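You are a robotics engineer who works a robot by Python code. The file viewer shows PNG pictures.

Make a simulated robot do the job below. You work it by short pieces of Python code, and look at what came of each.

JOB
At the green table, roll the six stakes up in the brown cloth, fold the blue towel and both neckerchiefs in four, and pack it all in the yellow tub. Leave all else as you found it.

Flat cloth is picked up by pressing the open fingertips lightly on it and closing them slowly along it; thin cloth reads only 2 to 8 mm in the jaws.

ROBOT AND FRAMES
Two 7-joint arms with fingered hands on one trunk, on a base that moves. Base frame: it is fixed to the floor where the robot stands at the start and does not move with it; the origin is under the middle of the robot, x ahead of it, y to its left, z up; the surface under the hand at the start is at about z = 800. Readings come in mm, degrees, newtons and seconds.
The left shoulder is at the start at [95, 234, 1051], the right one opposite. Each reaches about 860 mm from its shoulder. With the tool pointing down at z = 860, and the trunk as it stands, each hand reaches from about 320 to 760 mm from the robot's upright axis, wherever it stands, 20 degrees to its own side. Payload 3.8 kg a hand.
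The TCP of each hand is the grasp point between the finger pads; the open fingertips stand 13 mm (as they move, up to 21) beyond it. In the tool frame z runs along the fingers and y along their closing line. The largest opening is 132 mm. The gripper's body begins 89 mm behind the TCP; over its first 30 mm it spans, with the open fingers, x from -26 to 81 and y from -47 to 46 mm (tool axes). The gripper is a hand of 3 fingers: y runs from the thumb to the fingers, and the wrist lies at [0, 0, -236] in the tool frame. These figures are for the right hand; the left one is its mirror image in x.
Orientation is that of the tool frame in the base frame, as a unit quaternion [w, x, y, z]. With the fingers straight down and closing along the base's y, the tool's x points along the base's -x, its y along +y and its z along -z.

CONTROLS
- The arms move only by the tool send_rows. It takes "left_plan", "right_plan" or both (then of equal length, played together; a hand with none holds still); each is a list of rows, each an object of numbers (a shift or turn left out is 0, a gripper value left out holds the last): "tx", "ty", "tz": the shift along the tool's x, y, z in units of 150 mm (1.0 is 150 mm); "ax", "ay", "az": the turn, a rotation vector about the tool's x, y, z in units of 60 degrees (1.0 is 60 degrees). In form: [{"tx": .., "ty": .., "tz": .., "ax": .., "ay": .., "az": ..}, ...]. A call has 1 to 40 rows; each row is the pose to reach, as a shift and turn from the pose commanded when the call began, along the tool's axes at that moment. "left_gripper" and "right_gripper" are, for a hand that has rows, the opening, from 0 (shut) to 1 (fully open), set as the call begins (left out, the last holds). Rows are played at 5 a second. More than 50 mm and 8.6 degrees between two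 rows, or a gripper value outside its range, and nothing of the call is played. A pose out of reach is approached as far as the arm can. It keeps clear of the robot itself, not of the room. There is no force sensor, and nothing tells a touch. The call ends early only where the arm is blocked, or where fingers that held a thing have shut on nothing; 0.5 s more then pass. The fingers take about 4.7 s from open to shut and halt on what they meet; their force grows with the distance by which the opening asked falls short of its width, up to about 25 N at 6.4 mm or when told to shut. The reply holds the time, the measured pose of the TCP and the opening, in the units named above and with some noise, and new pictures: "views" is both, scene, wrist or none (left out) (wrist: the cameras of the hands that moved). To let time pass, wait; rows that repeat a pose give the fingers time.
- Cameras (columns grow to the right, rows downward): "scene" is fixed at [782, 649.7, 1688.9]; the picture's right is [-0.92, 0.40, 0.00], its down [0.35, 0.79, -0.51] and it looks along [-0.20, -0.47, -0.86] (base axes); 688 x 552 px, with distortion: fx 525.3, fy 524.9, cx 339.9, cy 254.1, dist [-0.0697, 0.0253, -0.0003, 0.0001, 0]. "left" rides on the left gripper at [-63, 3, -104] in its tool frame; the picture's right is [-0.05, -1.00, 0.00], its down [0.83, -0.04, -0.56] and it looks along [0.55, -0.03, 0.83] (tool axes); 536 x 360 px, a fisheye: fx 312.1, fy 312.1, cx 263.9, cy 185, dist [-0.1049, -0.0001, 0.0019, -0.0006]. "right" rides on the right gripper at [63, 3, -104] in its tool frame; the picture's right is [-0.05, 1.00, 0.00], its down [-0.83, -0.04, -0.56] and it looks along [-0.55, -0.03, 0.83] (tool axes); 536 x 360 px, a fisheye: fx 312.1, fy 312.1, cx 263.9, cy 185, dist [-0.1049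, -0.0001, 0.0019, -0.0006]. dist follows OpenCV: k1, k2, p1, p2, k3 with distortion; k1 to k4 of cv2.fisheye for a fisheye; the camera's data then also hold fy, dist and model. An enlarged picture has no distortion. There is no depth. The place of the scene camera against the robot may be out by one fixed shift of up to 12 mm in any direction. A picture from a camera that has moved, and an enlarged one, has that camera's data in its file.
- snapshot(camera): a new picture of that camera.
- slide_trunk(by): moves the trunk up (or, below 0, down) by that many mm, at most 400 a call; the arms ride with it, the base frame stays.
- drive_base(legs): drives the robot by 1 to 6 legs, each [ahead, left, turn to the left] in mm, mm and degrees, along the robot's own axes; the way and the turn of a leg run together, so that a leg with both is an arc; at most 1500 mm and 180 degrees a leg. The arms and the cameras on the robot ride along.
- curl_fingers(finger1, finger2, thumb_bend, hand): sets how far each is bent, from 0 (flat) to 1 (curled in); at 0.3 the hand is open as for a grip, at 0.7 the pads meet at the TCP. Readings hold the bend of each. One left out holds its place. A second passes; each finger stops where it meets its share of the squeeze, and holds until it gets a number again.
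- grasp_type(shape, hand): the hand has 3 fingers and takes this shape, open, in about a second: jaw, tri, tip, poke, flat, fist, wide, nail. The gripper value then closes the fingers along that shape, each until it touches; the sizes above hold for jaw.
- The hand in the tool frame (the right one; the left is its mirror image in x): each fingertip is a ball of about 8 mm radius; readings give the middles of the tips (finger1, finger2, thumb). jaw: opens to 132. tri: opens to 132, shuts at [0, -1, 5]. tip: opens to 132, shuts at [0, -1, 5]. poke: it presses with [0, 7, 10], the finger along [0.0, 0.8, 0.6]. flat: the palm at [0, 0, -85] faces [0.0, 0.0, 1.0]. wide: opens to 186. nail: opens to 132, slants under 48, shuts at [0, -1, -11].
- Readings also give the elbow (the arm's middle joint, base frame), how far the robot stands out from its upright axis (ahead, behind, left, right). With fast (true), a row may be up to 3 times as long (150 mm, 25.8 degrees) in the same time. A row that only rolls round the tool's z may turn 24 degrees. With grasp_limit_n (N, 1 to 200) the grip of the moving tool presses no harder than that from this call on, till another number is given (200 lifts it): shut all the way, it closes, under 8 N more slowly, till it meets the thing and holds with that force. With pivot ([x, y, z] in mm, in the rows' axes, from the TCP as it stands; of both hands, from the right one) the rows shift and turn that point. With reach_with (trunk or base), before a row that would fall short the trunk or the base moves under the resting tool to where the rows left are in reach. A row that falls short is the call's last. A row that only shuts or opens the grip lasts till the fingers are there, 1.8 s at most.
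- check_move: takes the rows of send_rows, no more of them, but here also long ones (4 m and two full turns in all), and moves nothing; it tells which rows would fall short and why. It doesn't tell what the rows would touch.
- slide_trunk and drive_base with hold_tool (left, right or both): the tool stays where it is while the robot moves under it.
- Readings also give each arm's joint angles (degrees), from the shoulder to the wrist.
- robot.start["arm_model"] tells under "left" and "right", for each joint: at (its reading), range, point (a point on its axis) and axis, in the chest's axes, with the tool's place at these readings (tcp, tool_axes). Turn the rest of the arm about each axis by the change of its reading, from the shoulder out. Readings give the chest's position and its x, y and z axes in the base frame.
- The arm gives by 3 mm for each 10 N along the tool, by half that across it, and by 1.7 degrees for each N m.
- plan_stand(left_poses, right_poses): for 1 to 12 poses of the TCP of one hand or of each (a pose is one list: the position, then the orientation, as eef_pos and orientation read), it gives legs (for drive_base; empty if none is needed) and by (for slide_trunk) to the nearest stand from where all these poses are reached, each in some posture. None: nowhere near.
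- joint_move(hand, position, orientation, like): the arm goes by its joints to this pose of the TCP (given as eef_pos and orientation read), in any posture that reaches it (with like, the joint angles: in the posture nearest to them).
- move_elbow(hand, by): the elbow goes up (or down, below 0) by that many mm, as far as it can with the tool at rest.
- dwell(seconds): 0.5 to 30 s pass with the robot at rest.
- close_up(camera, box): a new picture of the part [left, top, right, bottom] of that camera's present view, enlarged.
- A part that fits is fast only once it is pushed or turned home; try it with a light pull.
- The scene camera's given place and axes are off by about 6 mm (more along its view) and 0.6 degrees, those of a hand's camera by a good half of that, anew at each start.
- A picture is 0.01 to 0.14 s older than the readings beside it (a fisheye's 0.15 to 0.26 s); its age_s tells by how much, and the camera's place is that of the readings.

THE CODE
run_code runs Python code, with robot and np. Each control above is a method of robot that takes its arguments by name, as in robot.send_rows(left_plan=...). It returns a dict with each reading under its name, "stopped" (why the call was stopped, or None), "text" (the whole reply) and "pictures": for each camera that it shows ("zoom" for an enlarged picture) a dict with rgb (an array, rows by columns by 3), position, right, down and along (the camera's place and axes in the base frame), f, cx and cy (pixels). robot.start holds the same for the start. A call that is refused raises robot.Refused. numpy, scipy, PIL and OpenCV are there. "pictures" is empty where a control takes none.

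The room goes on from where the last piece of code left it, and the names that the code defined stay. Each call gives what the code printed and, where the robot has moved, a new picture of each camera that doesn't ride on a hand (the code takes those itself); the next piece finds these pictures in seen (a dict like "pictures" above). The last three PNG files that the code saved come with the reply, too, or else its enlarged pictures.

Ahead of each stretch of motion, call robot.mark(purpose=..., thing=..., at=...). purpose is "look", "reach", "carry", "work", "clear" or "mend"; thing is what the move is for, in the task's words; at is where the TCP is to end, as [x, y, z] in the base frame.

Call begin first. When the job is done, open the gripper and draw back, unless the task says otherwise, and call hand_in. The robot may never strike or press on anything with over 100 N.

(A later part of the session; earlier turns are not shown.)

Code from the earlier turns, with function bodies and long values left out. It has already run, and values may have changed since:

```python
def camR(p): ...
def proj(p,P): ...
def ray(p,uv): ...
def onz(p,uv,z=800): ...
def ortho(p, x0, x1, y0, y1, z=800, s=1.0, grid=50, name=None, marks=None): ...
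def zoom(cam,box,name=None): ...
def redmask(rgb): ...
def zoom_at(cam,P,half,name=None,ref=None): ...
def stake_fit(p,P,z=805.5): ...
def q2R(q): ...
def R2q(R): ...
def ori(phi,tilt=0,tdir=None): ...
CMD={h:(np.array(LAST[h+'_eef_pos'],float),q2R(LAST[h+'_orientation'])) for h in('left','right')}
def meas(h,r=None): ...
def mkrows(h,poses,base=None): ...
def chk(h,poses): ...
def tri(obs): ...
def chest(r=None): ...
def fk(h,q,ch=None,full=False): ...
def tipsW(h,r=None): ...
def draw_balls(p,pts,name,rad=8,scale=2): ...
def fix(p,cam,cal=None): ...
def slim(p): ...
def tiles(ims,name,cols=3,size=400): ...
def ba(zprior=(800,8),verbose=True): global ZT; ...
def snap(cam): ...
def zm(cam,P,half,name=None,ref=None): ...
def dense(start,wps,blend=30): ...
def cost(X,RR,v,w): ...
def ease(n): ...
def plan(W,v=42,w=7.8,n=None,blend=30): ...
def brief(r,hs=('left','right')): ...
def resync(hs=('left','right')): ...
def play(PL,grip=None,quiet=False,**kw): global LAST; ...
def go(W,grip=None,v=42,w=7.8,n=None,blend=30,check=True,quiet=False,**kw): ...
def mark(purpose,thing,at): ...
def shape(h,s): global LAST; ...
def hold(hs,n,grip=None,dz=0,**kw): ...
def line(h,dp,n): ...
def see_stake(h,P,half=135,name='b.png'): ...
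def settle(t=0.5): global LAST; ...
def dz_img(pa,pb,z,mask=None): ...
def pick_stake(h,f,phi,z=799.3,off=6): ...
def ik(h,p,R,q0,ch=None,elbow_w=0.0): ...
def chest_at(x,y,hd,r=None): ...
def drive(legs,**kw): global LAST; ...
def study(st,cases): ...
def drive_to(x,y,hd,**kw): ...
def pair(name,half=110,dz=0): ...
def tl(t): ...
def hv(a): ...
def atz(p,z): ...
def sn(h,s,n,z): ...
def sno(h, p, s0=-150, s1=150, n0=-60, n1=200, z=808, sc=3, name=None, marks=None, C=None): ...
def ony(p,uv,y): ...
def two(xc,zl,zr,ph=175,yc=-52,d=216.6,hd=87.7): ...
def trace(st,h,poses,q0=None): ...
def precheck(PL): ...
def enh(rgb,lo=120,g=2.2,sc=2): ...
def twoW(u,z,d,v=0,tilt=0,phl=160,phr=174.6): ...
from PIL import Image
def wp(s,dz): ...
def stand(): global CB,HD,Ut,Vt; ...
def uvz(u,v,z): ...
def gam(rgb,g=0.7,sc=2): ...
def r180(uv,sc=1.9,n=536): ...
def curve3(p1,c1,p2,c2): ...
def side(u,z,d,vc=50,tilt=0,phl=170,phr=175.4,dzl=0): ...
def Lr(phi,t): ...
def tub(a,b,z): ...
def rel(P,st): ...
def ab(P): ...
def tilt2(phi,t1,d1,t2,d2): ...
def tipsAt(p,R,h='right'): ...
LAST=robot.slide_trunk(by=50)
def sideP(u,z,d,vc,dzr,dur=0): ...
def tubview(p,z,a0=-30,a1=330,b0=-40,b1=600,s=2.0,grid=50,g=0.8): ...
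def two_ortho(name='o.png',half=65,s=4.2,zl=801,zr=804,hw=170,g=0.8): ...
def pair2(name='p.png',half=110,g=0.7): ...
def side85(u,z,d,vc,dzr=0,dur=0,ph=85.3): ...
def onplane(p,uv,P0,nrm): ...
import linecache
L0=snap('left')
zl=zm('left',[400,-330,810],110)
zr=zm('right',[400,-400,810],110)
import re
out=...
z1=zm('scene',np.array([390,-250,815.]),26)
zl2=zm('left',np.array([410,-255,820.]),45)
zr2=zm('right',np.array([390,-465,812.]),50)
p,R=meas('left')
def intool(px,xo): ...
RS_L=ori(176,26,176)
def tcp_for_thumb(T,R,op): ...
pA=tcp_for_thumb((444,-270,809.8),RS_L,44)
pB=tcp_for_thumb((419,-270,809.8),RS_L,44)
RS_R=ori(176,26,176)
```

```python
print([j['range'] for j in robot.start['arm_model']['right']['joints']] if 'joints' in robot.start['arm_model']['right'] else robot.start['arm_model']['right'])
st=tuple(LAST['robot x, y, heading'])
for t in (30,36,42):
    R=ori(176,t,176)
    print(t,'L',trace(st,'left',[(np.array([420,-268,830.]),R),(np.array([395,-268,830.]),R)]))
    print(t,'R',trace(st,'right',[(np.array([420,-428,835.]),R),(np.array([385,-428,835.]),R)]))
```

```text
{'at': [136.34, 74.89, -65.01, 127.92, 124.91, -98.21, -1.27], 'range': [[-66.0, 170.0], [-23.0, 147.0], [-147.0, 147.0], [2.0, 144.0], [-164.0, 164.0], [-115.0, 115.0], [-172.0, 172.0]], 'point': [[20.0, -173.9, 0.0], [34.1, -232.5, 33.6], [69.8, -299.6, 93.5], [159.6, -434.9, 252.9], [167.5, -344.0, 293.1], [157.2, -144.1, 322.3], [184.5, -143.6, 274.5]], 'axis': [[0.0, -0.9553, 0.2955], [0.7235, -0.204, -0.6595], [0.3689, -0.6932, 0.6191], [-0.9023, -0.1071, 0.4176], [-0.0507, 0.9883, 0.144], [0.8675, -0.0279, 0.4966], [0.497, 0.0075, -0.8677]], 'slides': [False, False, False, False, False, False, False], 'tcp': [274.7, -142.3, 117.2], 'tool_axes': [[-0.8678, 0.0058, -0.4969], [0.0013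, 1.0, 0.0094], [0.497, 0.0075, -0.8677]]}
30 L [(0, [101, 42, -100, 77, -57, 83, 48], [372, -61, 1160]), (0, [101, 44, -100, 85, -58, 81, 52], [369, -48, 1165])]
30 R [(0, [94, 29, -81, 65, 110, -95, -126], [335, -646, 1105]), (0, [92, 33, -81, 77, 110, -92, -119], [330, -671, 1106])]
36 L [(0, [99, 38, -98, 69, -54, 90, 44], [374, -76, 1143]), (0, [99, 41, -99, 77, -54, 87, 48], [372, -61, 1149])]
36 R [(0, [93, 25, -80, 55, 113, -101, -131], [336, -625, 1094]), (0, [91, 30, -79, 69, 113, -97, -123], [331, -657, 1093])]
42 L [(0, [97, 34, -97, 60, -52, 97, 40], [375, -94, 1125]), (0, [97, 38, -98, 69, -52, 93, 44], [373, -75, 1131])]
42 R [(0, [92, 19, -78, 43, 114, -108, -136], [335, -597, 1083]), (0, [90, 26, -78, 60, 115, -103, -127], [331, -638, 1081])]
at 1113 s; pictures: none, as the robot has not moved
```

```python
RSl=ori(176,38,176); RSr=ori(176,36,176)
pA=tcp_for_thumb((446,-271,810.2),RSl,40); pB=tcp_for_thumb((421,-269.5,810.0),RSl,40)
pR=tcp_for_thumb((447,-437,826),RSr,66)
print(pA,pB,pR)
mark('reach','blue towel',pB)
W={'left':[(pA+[6,10,28],ori(176,32,176)),(pA,RSl)],'right':[(pR+[0,-25,25],ori(176,30,176)),(pR,RSr)]}
go(W,grip={'left':40},v=22,blend=14,quiet=True)
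play({'left':[(pA+(pB-pA)*k,RSl) for k in (0.2,0.45,0.7,0.9,1.0)]})
print(tipsW('left').round(1),tipsW('right').round(1))
ims=pair2('p.png',110)
z1=zm('scene',np.array([400,-265,815.]),30); gam(z1['rgb'],0.5,1.6).save('a.png')
```

```text
[ 425.7 -269.6  831.2] [ 400.7 -268.1  831. ] [ 415.4 -434.8  853.9]
left: pos [ 399.9 -268.7  831. ] err [-0.8 -0.6 -0. ] rot_err 0.2 w 39.1 bend [0.58, 0.58, 0.58] tips [[-11.3, 27.6, 5.5], [11.8, 28.3, 5.4], [0.3, -29.2, 4.3]] q [100.7, 39.5, -101.5, 73.3, -51.0, 88.1, 45.0]
[[ 375.6 -255.7  843.7]
 [ 373.5 -278.7  844.1]
 [ 420.2 -270.4  809.6]] [[ 377.4 -444.5  873.8]
 [ 379.6 -420.8  874.1]
 [ 446.6 -438.2  825.8]]
at 1116 s; pictures: scene, p.png, a.png
```

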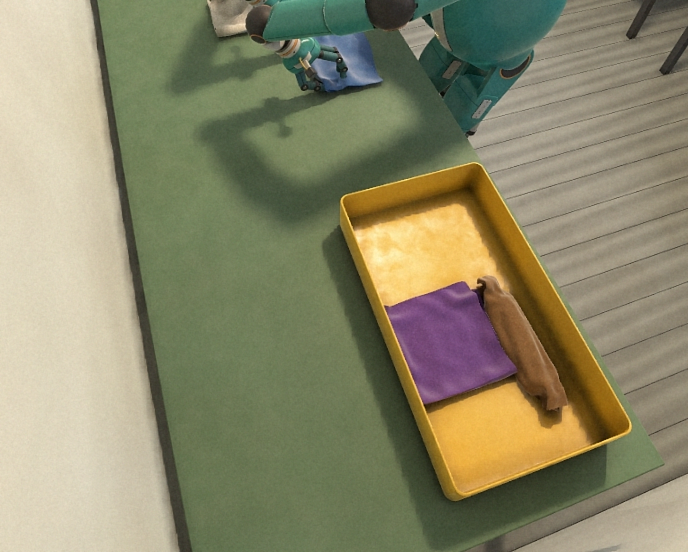

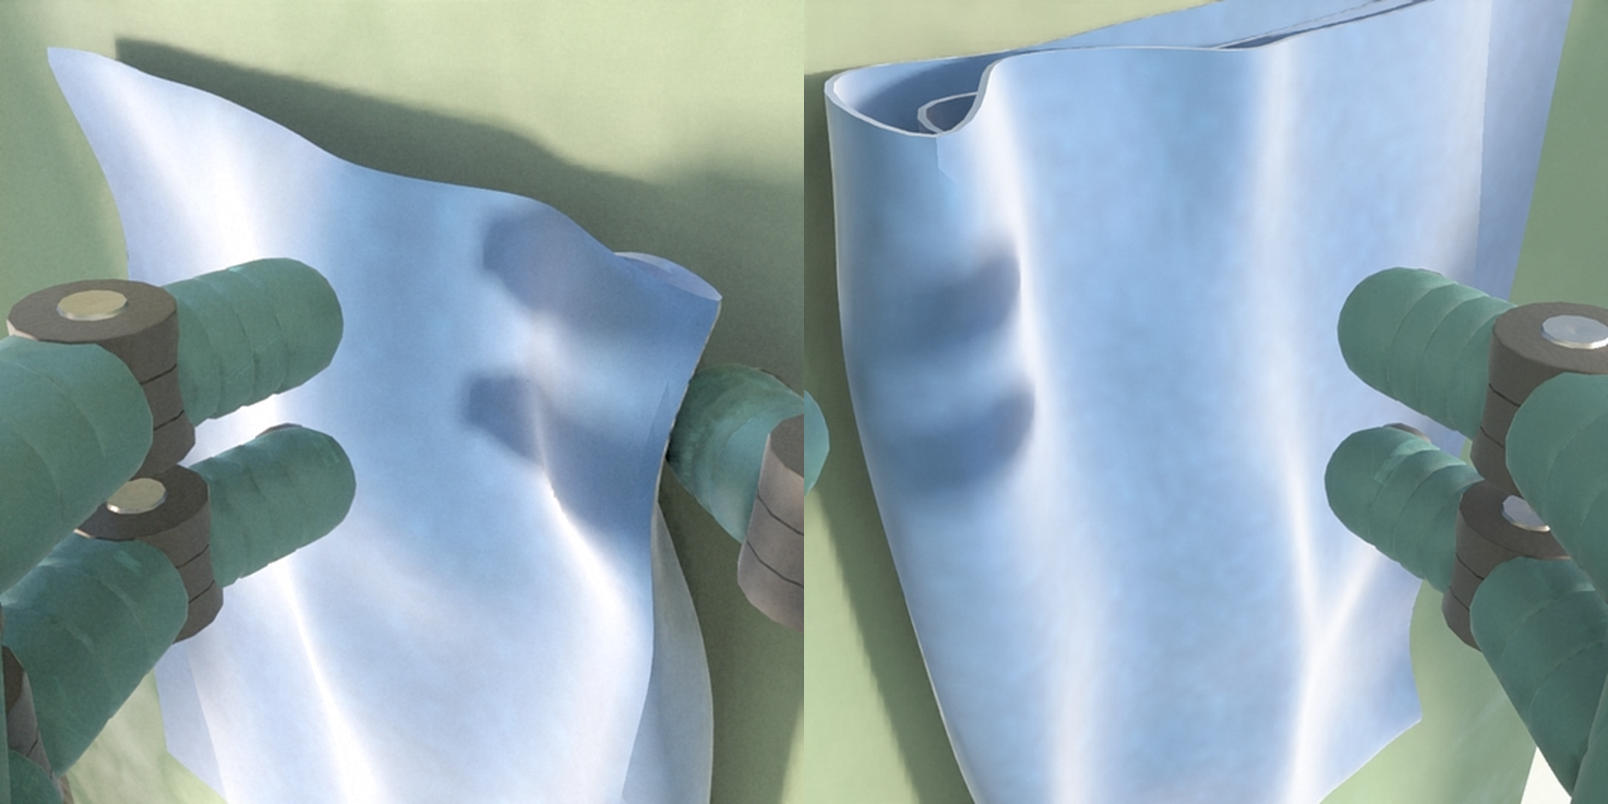

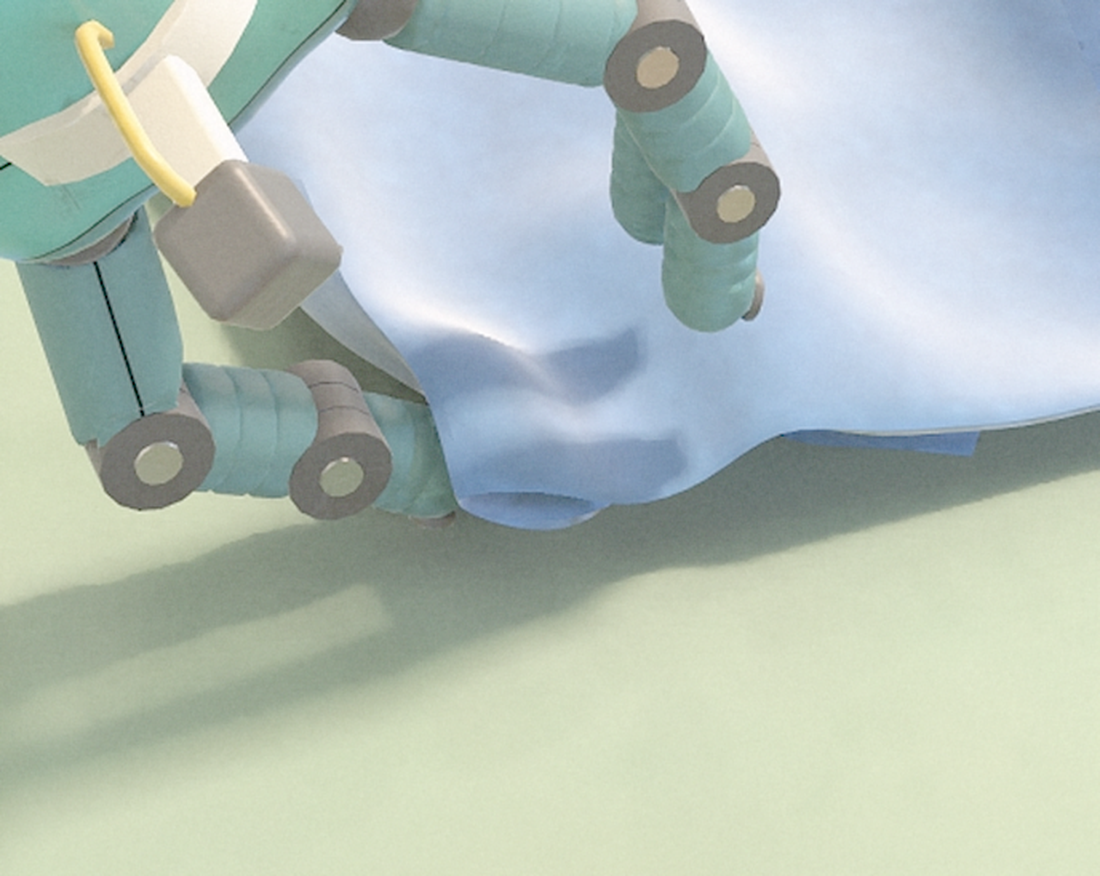

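```python
zr3=zm('right',np.array([270,-452,808.]),60); gam(zr3['rgb'],0.7,1.7).save('r.png')
pr=snap('right'); pl=snap('left')
a=ortho(dict(pr,rgb=np.array(gam(pr['rgb'],0.8,1))),200,460,-500,-200,808,2.6,20)
b=ortho(dict(pl,rgb=np.array(gam(pl['rgb'],0.8,1))),200,460,-500,-200,808,2.6,20)
O=Image.new('RGB',(a.width*2,a.height)); O.paste(b,(0,0)); O.paste(a,(a.width,0)); O.save('o.png')
z2=zm('scene',np.array([270,-400,810.]),36); gam(z2['rgb'],0.9,1.6).save('b.png')
```

```text
at 1116 s; pictures: r.png, o.png, b.png
```

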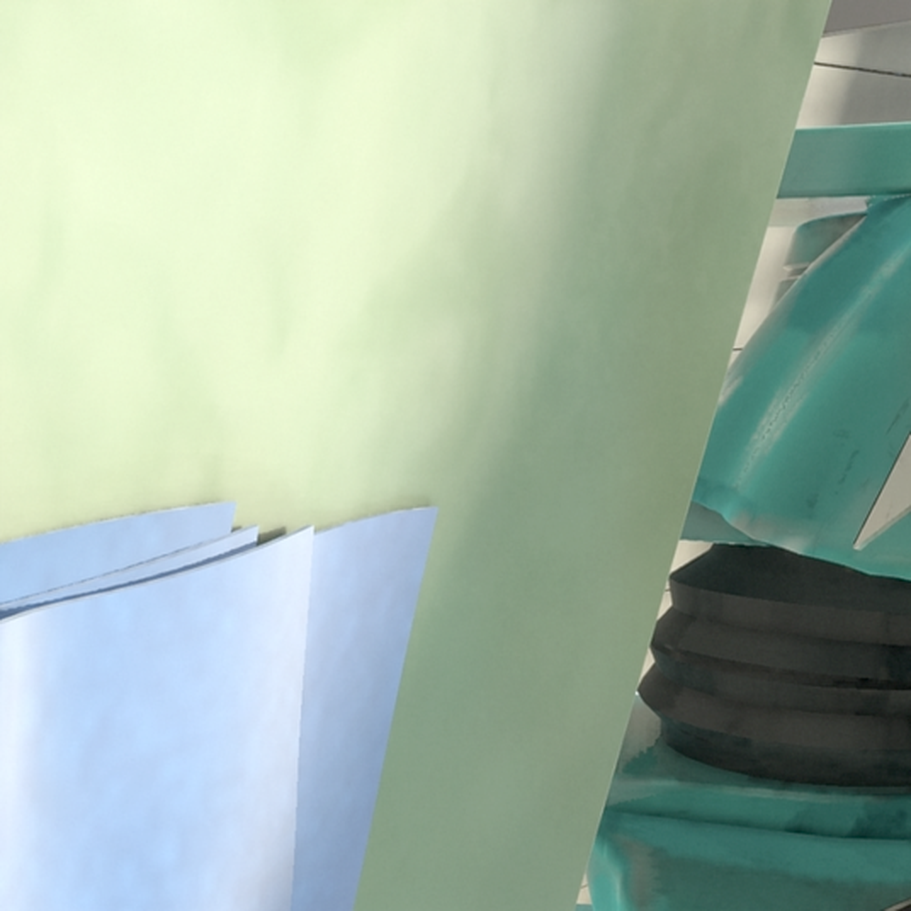

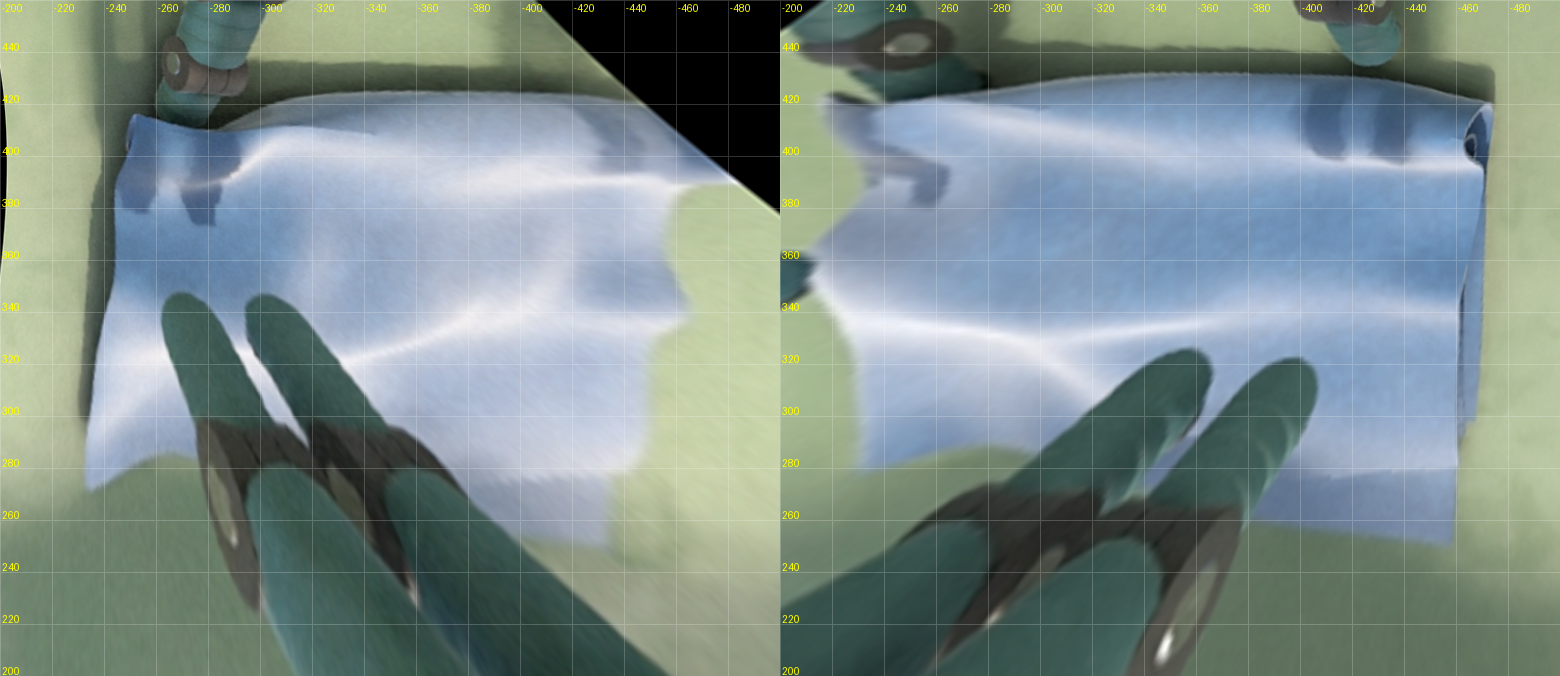

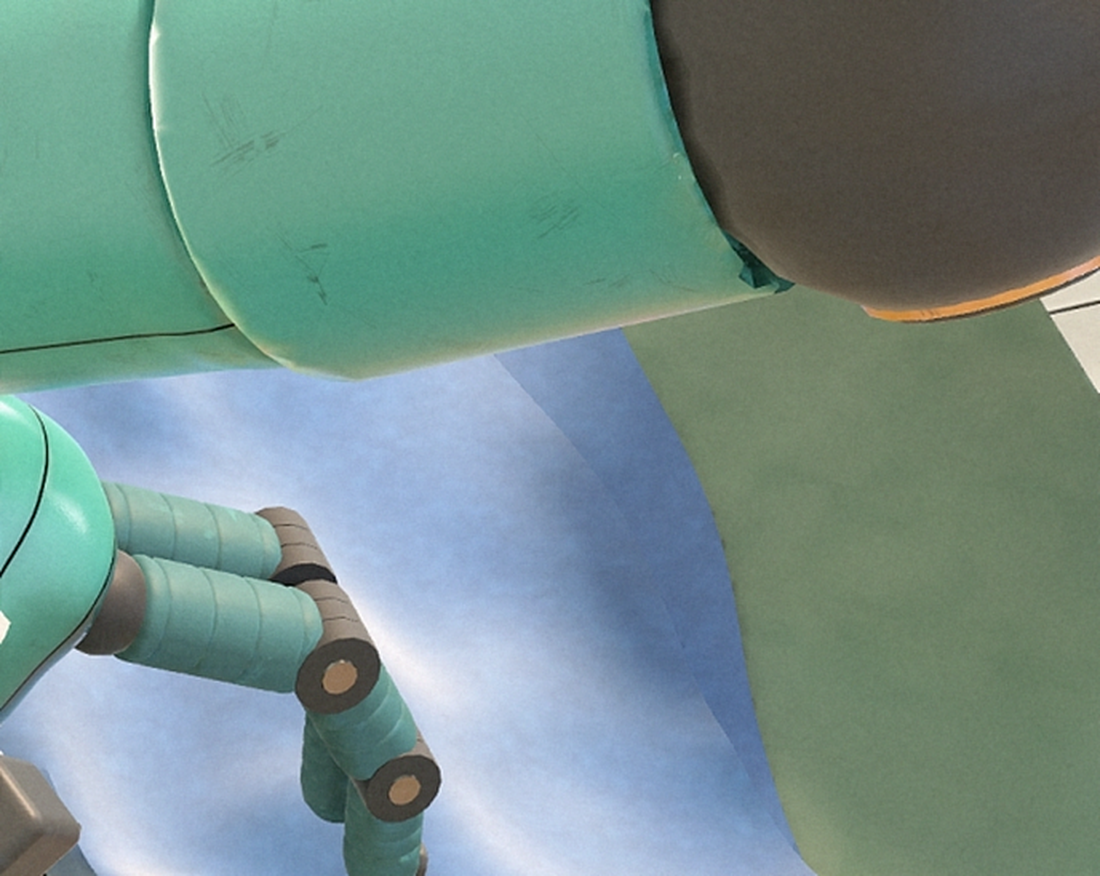

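```python
R14=ori(176,14,176)
n=5
rows=[]
for i in range(n):
    k=(i+1)/n; R=ori(176,38-24*k,176); op=40-11*min(1,(i+1)/3)
    rows.append((tcp_for_thumb((421,-270,810.2),R,op),R))
play({'left':rows},{'left':29})
print(tipsW('left').round(1))
a=zm('left',tipsW('left').mean(0),110); gam(a['rgb'],0.7,1.6).save('l.png')
z1=zm('scene',np.array([395,-265,815.]),30); gam(z1['rgb'],0.5,1.6).save('a.png')
```

```text
left: pos [ 399.7 -268.2  819.5] err [ 0.5  0.3 -0.3] rot_err 0.1 w 28.8 bend [0.61, 0.61, 0.61] tips [[-12.0, 23.0, 4.3], [12.3, 23.0, 5.1], [-0.2, -22.9, 4.0]] q [107.0, 49.3, -105.5, 100.6, -71.2, 64.9, 64.3]
[[ 377.3 -254.6  820.9]
 [ 375.3 -278.8  820.1]
 [ 420.9 -269.5  810.1]]
at 1118 s; pictures: scene, l.png, a.png
```

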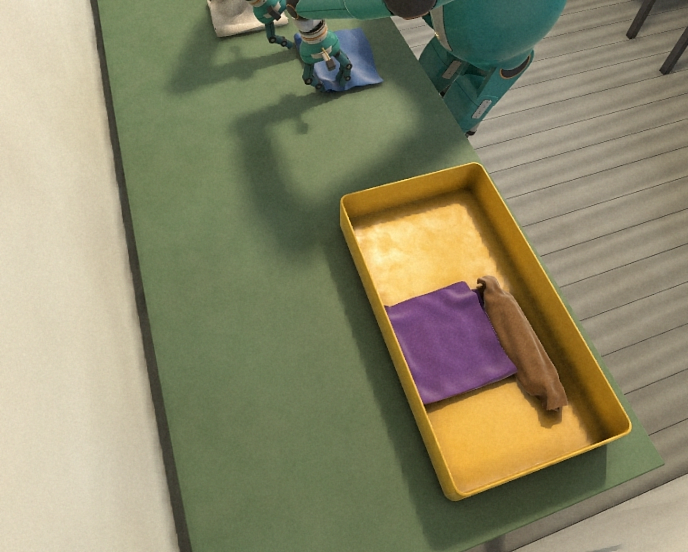

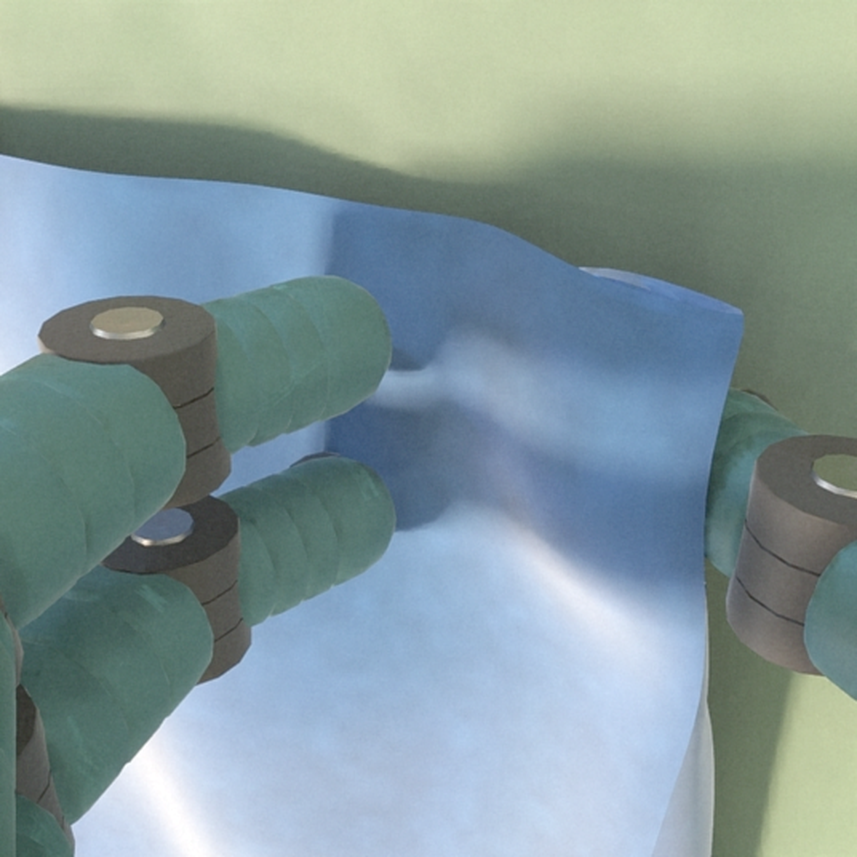

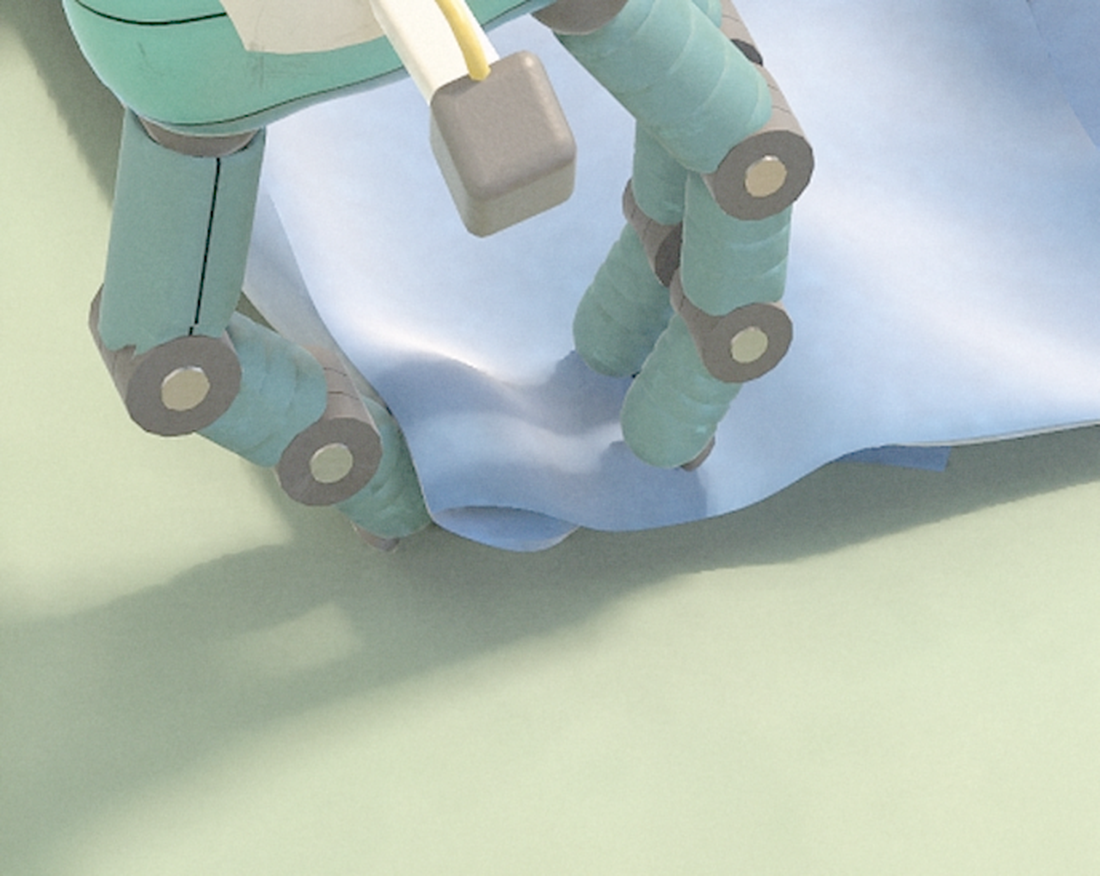

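```python
p0=CMD['left'][0].copy(); n=8
play({'left':[(p0+np.array([-6,0.4,-2.0])*min(1,(i+1)/5),R14) for i in range(n)]},{'left':0})
print(tipsW('left').round(1))
a=zm('left',tipsW('left').mean(0),110); gam(a['rgb'],0.7,1.6).save('l.png')
z1=zm('scene',np.array([395,-265,815.]),30); gam(z1['rgb'],0.5,1.6).save('a.png')
```

```text
left: pos [ 393.4 -267.7  817.7] err [ 0.2  0.4 -0.1] rot_err 0.1 w 0.0 bend [0.7, 0.71, 0.7] tips [[-11.5, 5.7, 7.5], [12.1, 6.4, 5.7], [0.5, -11.1, 4.9]] q [106.9, 49.5, -105.7, 101.9, -71.9, 64.4, 65.4]
[[ 386.9 -255.7  811.8]
 [ 385.  -279.2  813.7]
 [ 402.9 -268.9  810.2]]
at 1120 s; pictures: scene, l.png, a.png
```

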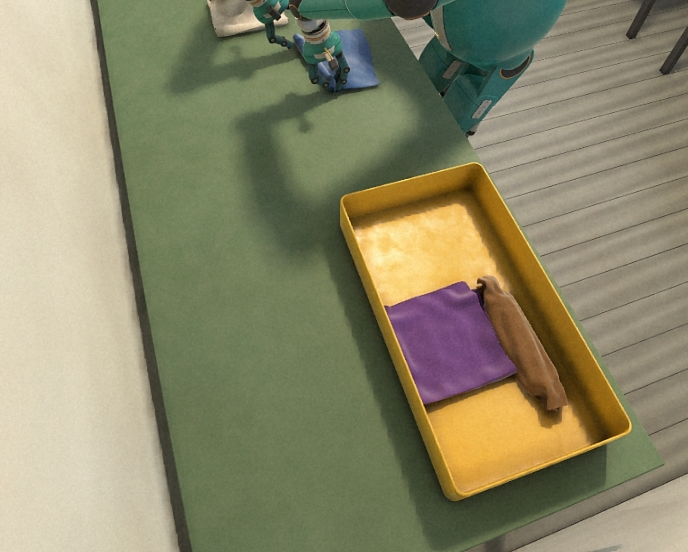

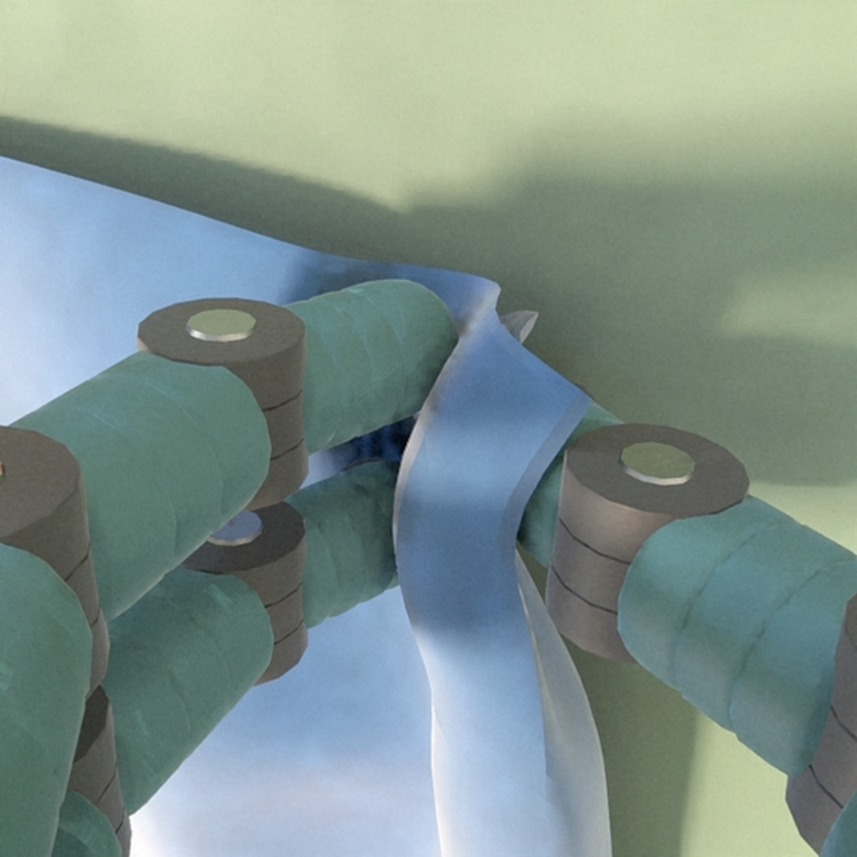

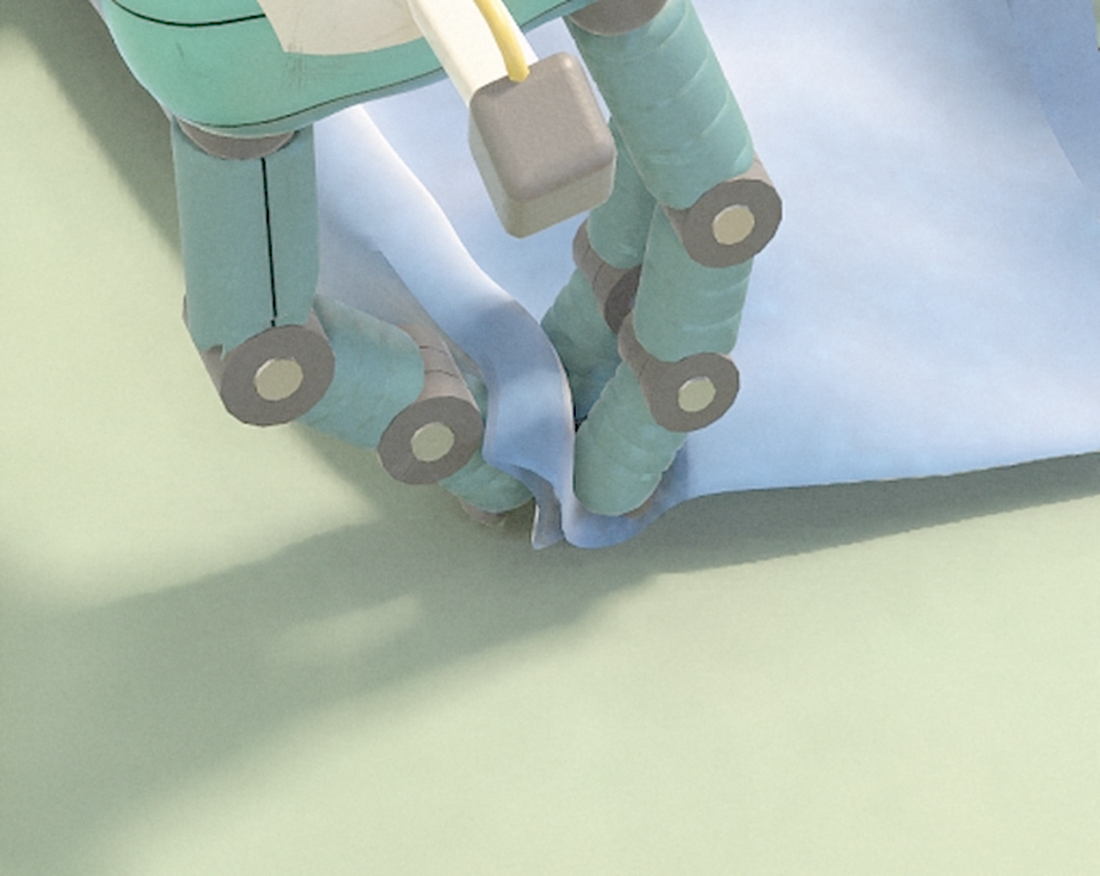

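```python
p0=CMD['left'][0].copy()
pR2=tcp_for_thumb((445,-434,815),RSr,66)
mark('reach','blue towel',[395,-430,835])
go({'left':[(p0+[-6,-2,30],ori(176,12,176)),(p0+[-14,-6,62],ori(176,10,176))],'right':[(pR2,RSr)]},v=14,blend=10)
settle(0.5)
print(tipsW('right').round(1))
ims=pair2('p.png',150)
z1=zm('scene',np.array([370,-320,830.]),50); gam(z1['rgb'],0.6,1.6).save('a.png')
```

```text
left: pos [ 378.6 -273.9  879.1] err [-0.6  0.2 -0.7] rot_err 0.3 w 0.0 bend [0.7, 0.71, 0.7] tips [[-11.5, 5.7, 7.5], [12.1, 6.4, 5.7], [0.4, -10.2, 5.4]] q [114.6, 53.7, -104.5, 111.2, -71.3, 65.6, 72.1]
right: pos [ 413.2 -432.1  842.6] err [-0.2 -0.3 -0.3] rot_err 0.2 w 65.5 bend [0.5, 0.5, 0.5] tips [[11.8, 41.6, 5.5], [-12.0, 41.4, 4.9], [0.6, -42.1, 4.3]] q [94.5, 27.2, -82.3, 59.7, 115.7, -99.1, -128.9]
[[ 375.5 -441.2  862.7]
 [ 377.7 -417.5  863. ]
 [ 444.7 -434.9  814.7]]
at 1123 s; pictures: scene, p.png, a.png
```

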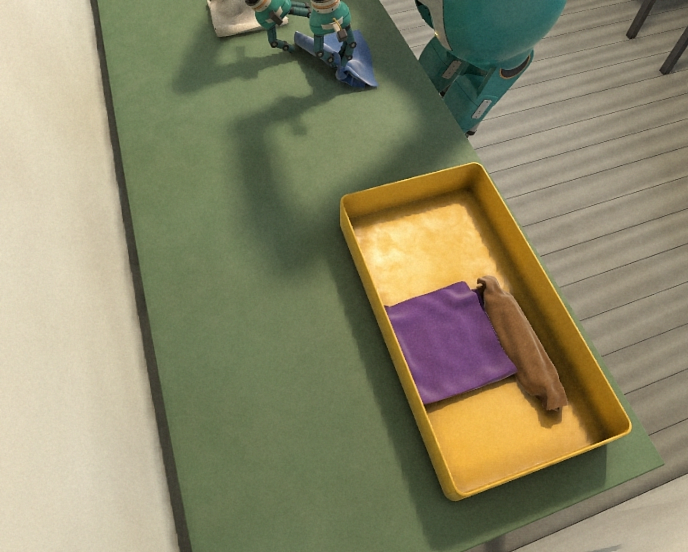

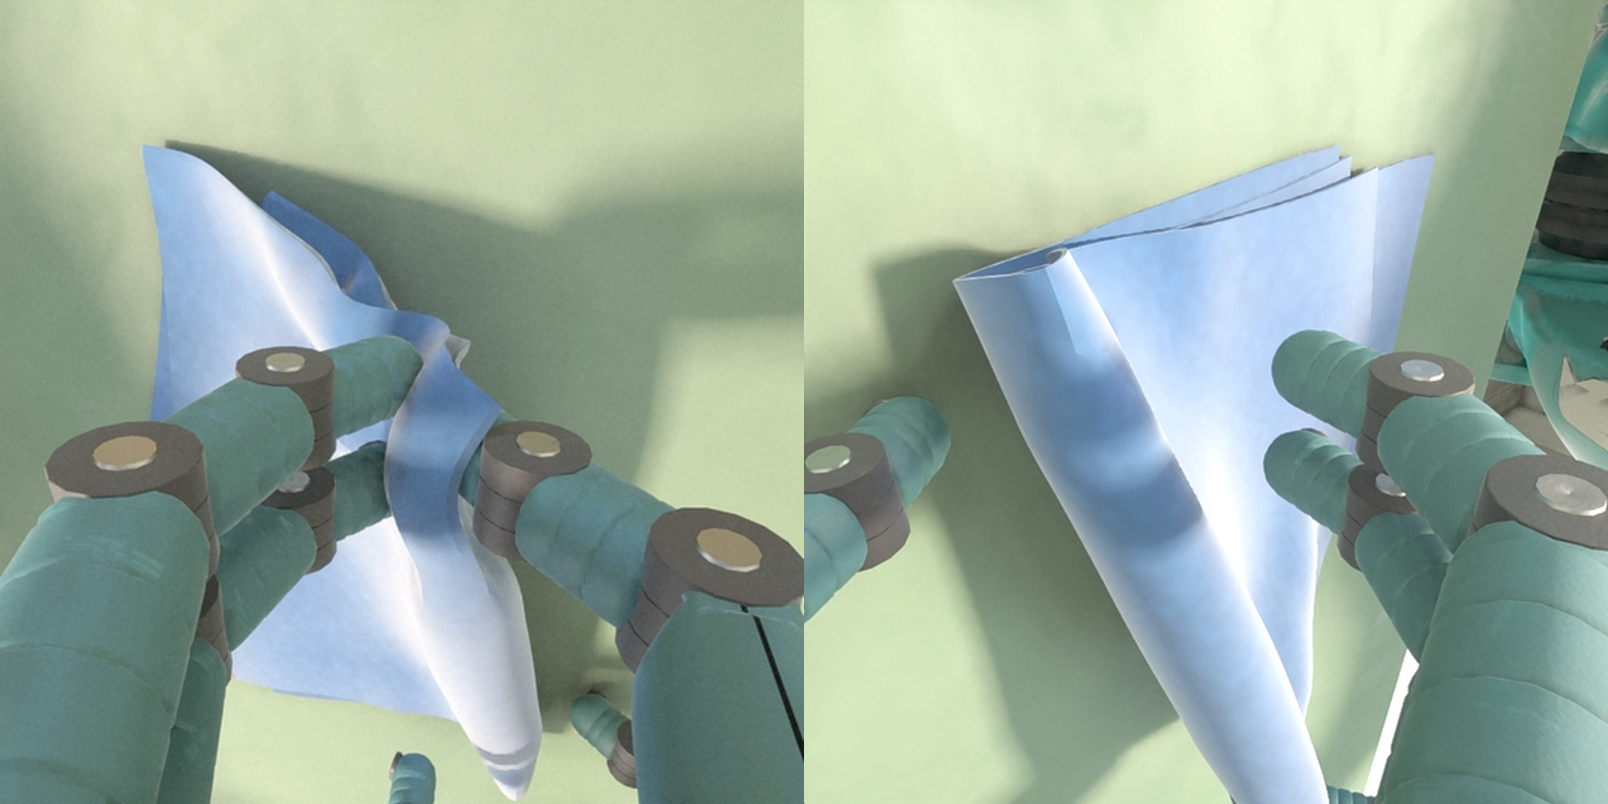

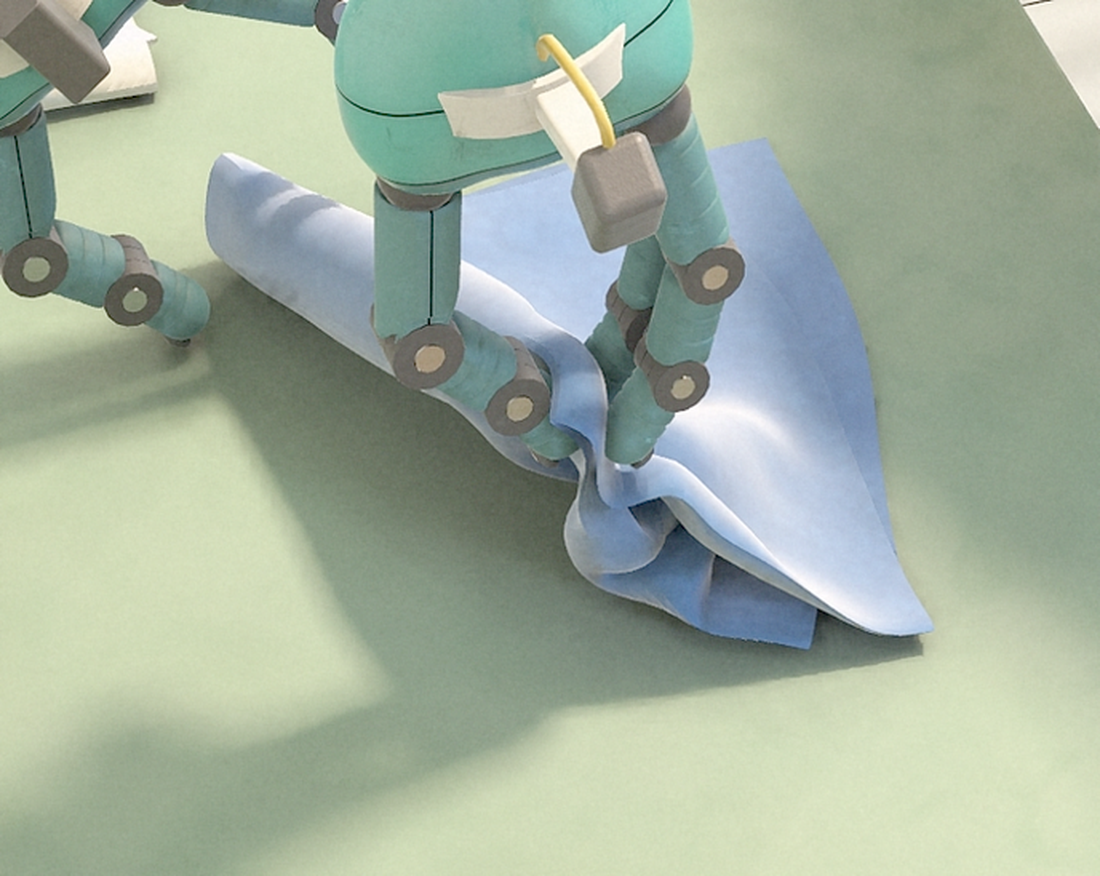

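```python
zl,zr=ims
print('nose',tri([(zr,[np.array([150,280])/1.5]),(z1,[np.array([207,228])/1.6])]))
print('top',tri([(zr,[np.array([258,251])/1.5]),(z1,[np.array([228,154])/1.6])]))
print('top',tri([(zr,[np.array([258,251])/1.5]),(zl,[np.array([515,799])/1.5])]))
print('nose',tri([(zr,[np.array([150,280])/1.5]),(zl,[np.array([541,738])/1.5])]))
print('thumb check',tri([(zr,[np.array([112,435])/1.5]),(z1,[np.array([186,316])/1.6])]))
zr4=zm('right',np.array([400,-462,835.]),45); gam(zr4['rgb'],0.7,1.6).save('r.png')
print(zr4['position'])
for px in [(150,280),(258,251),(215,272),(400,545),(280,545),(535,147),(547,156),(574,168),(630,154)]:
    print(px,[onz(zr,np.array(px)/1.5,z)[0].round(0).tolist() for z in (808,830,850)])
```

```text
nose (array([ 424.5, -462.9,  817.7]), [2.6709021234914827, 2.6709021234914423])
top (array([ 412.2, -468.6,  836.3]), [0.8884975973927479, 0.8884975973928095])
top (array([ 411.4, -467.2,  831.9]), [0.2975163347814859, 0.29751633478137546])
nose (array([ 422.6, -459.5,  805.7]), [0.9639510694433667, 0.9639510694433251])
thumb check (array([ 441.8, -433.4,  814. ]), [1.3169393384477037, 1.3169393384475687])
[ 462.3 -501.4  932.2]
(150, 280) [[424.0, -460.0, 808.0], [431.0, -467.0, 830.0], [437.0, -474.0, 850.0]]
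(258, 251) [[399.0, -459.0, 808.0], [410.0, -467.0, 830.0], [420.0, -473.0, 850.0]]
(215, 272) [[410.0, -458.0, 808.0], [419.0, -465.0, 830.0], [428.0, -472.0, 850.0]]
(400, 545) [[364.0, -345.0, 808.0], [381.0, -372.0, 830.0], [397.0, -398.0, 850.0]]
(280, 545) [[409.0, -374.0, 808.0], [418.0, -397.0, 830.0], [427.0, -417.0, 850.0]]
(535, 147) [[307.0, -463.0, 808.0], [334.0, -470.0, 830.0], [359.0, -476.0, 850.0]]
(547, 156) [[301.0, -460.0, 808.0], [329.0, -467.0, 830.0], [355.0, -474.0, 850.0]]
(574, 168) [[288.0, -454.0, 808.0], [318.0, -462.0, 830.0], [347.0, -470.0, 850.0]]
(630, 154) [[259.0, -452.0, 808.0], [295.0, -461.0, 830.0], [327.0, -469.0, 850.0]]
at 1123 s; pictures: r.png
```

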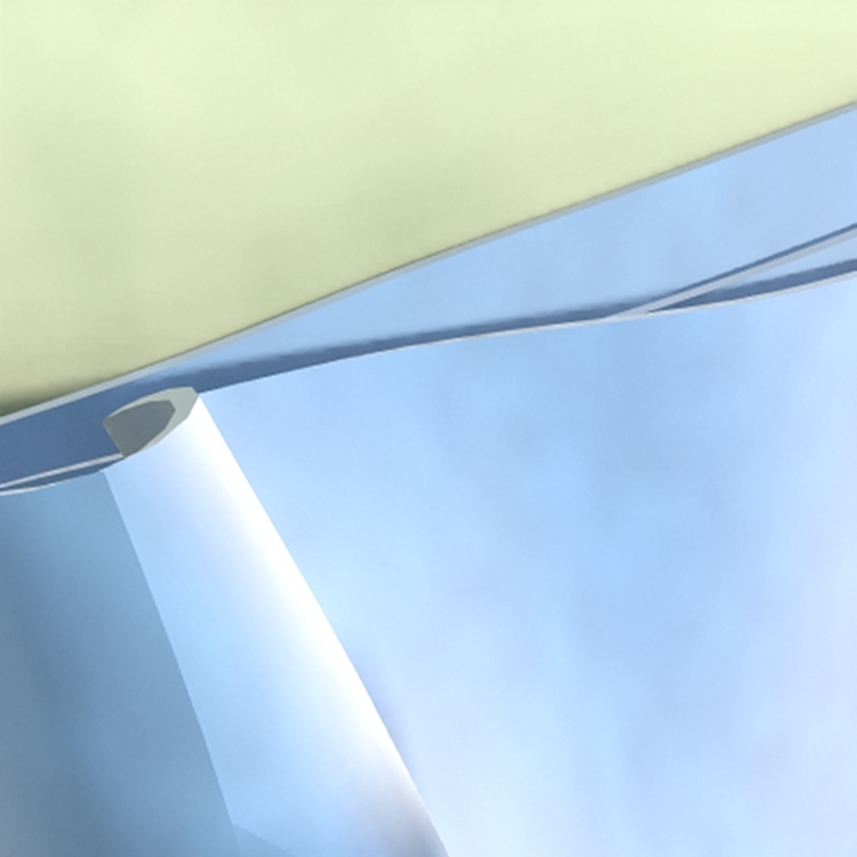

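```python
n=6; rows=[]
T0=np.array([445,-434,815.]); T1=np.array([428,-433,813.6])
for i in range(n):
    k=(i+1)/n; R=ori(178,36-23*k,178); op=66-30*min(1,(i+1)/5.3)
    rows.append((tcp_for_thumb(T0+(T1-T0)*k,R,op),R))
assert precheck({'right':rows})
play({'right':rows},{'right':36})
print(tipsW('right').round(1))
a=zm('right',tipsW('right').mean(0),110); gam(a['rgb'],0.7,1.6).save('r.png')
z1=zm('scene',np.array([400,-420,830.]),30); gam(z1['rgb'],0.6,1.6).save('a.png')
```

```text
right: pos [ 402.4 -433.   823.4] err [-0.2 -0.9 -0.2] rot_err 0.2 w 36.4 bend [0.59, 0.59, 0.59] tips [[11.8, 26.3, 5.3], [-12.1, 26.0, 5.5], [0.0, -26.8, 4.4]] q [96.2, 38.5, -85.7, 91.5, 98.3, -79.5, -111.0]
[[ 375.2 -443.9  824.1]
 [ 376.2 -420.   823.9]
 [ 427.5 -433.8  813.1]]
at 1124 s; pictures: scene, r.png, a.png
```

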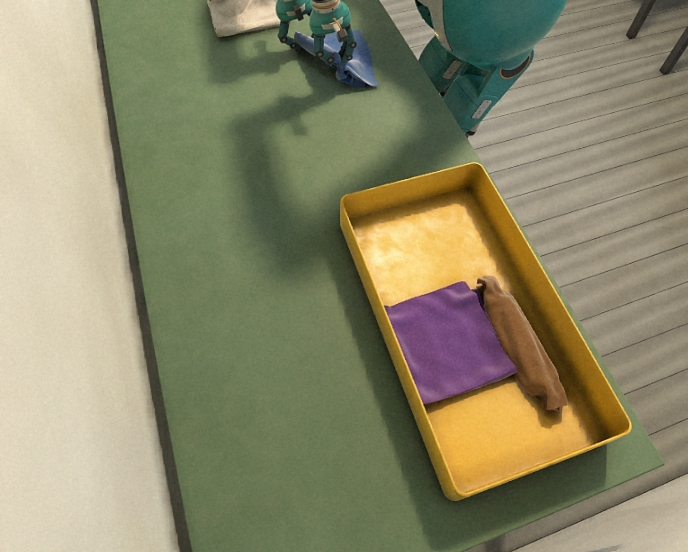

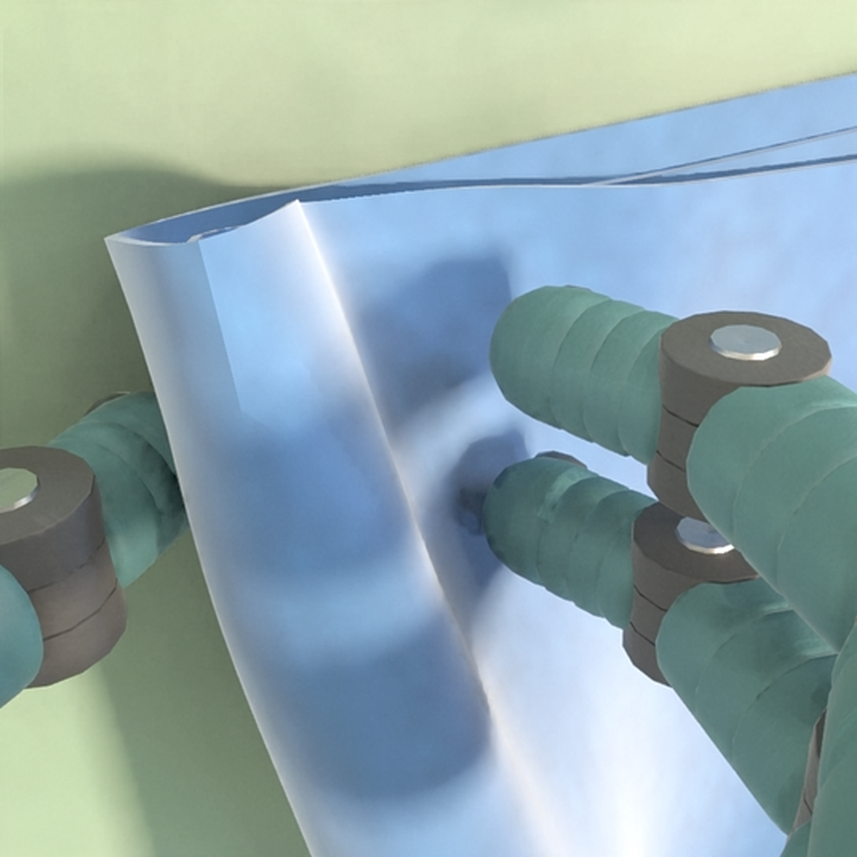

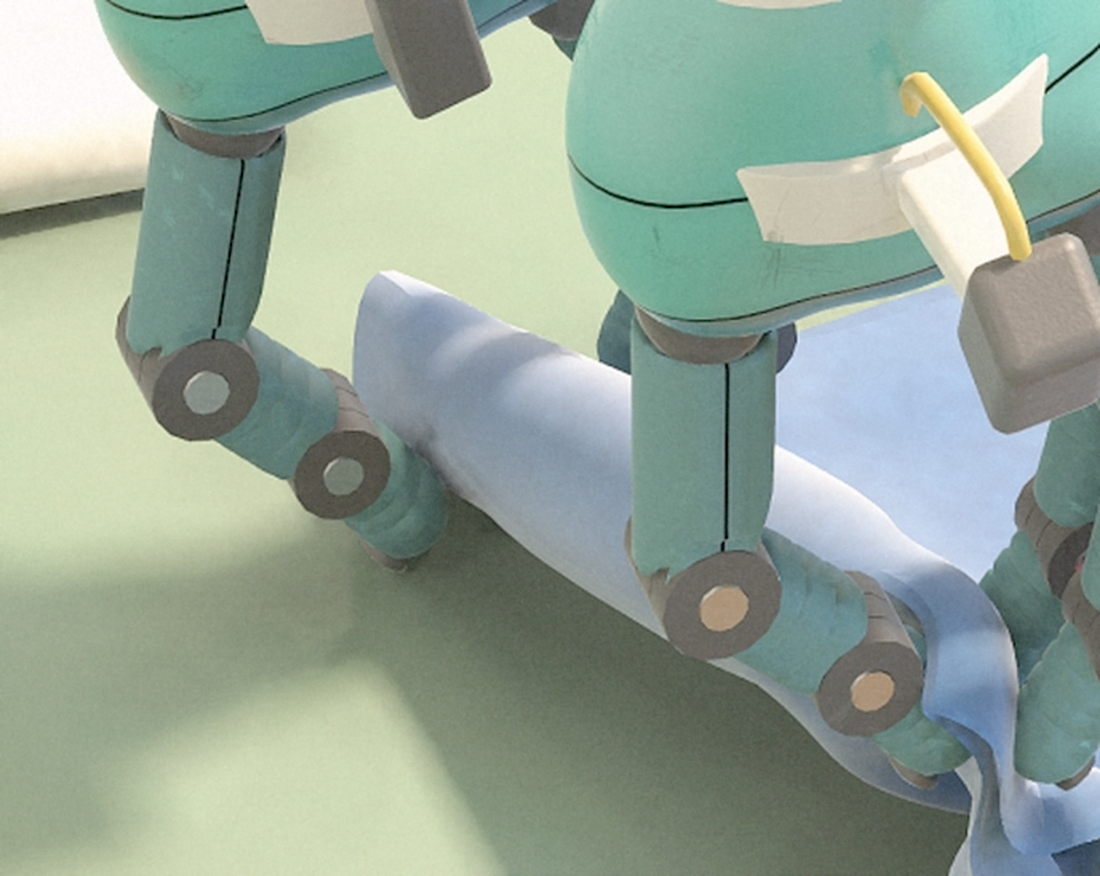

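```python
p0,R13=CMD['right']; p0=p0.copy(); n=9
play({'right':[(p0+np.array([-6,0.2,-3.2])*min(1,(i+1)/6),R13) for i in range(n)]},{'right':0})
print(tipsW('right').round(1))
a=zm('right',tipsW('right').mean(0),130); gam(a['rgb'],0.7,1.6).save('r.png')
z1=zm('scene',np.array([390,-380,830.]),42); gam(z1['rgb'],0.6,1.6).save('a.png')
```

```text
right: pos [ 396.7 -432.3  821.2] err [ 0.1 -0.4  0.8] rot_err 0.2 w 0.0 bend [0.71, 0.71, 0.69] tips [[12.2, 4.7, 4.2], [-11.4, 5.2, 6.0], [-0.1, -11.6, 6.1]] q [95.8, 38.7, -85.7, 92.7, 98.0, -79.2, -110.2]
[[ 390.8 -444.3  818.1]
 [ 390.7 -420.7  816.5]
 [ 406.6 -432.5  812.6]]
at 1127 s; pictures: scene, r.png, a.png
```

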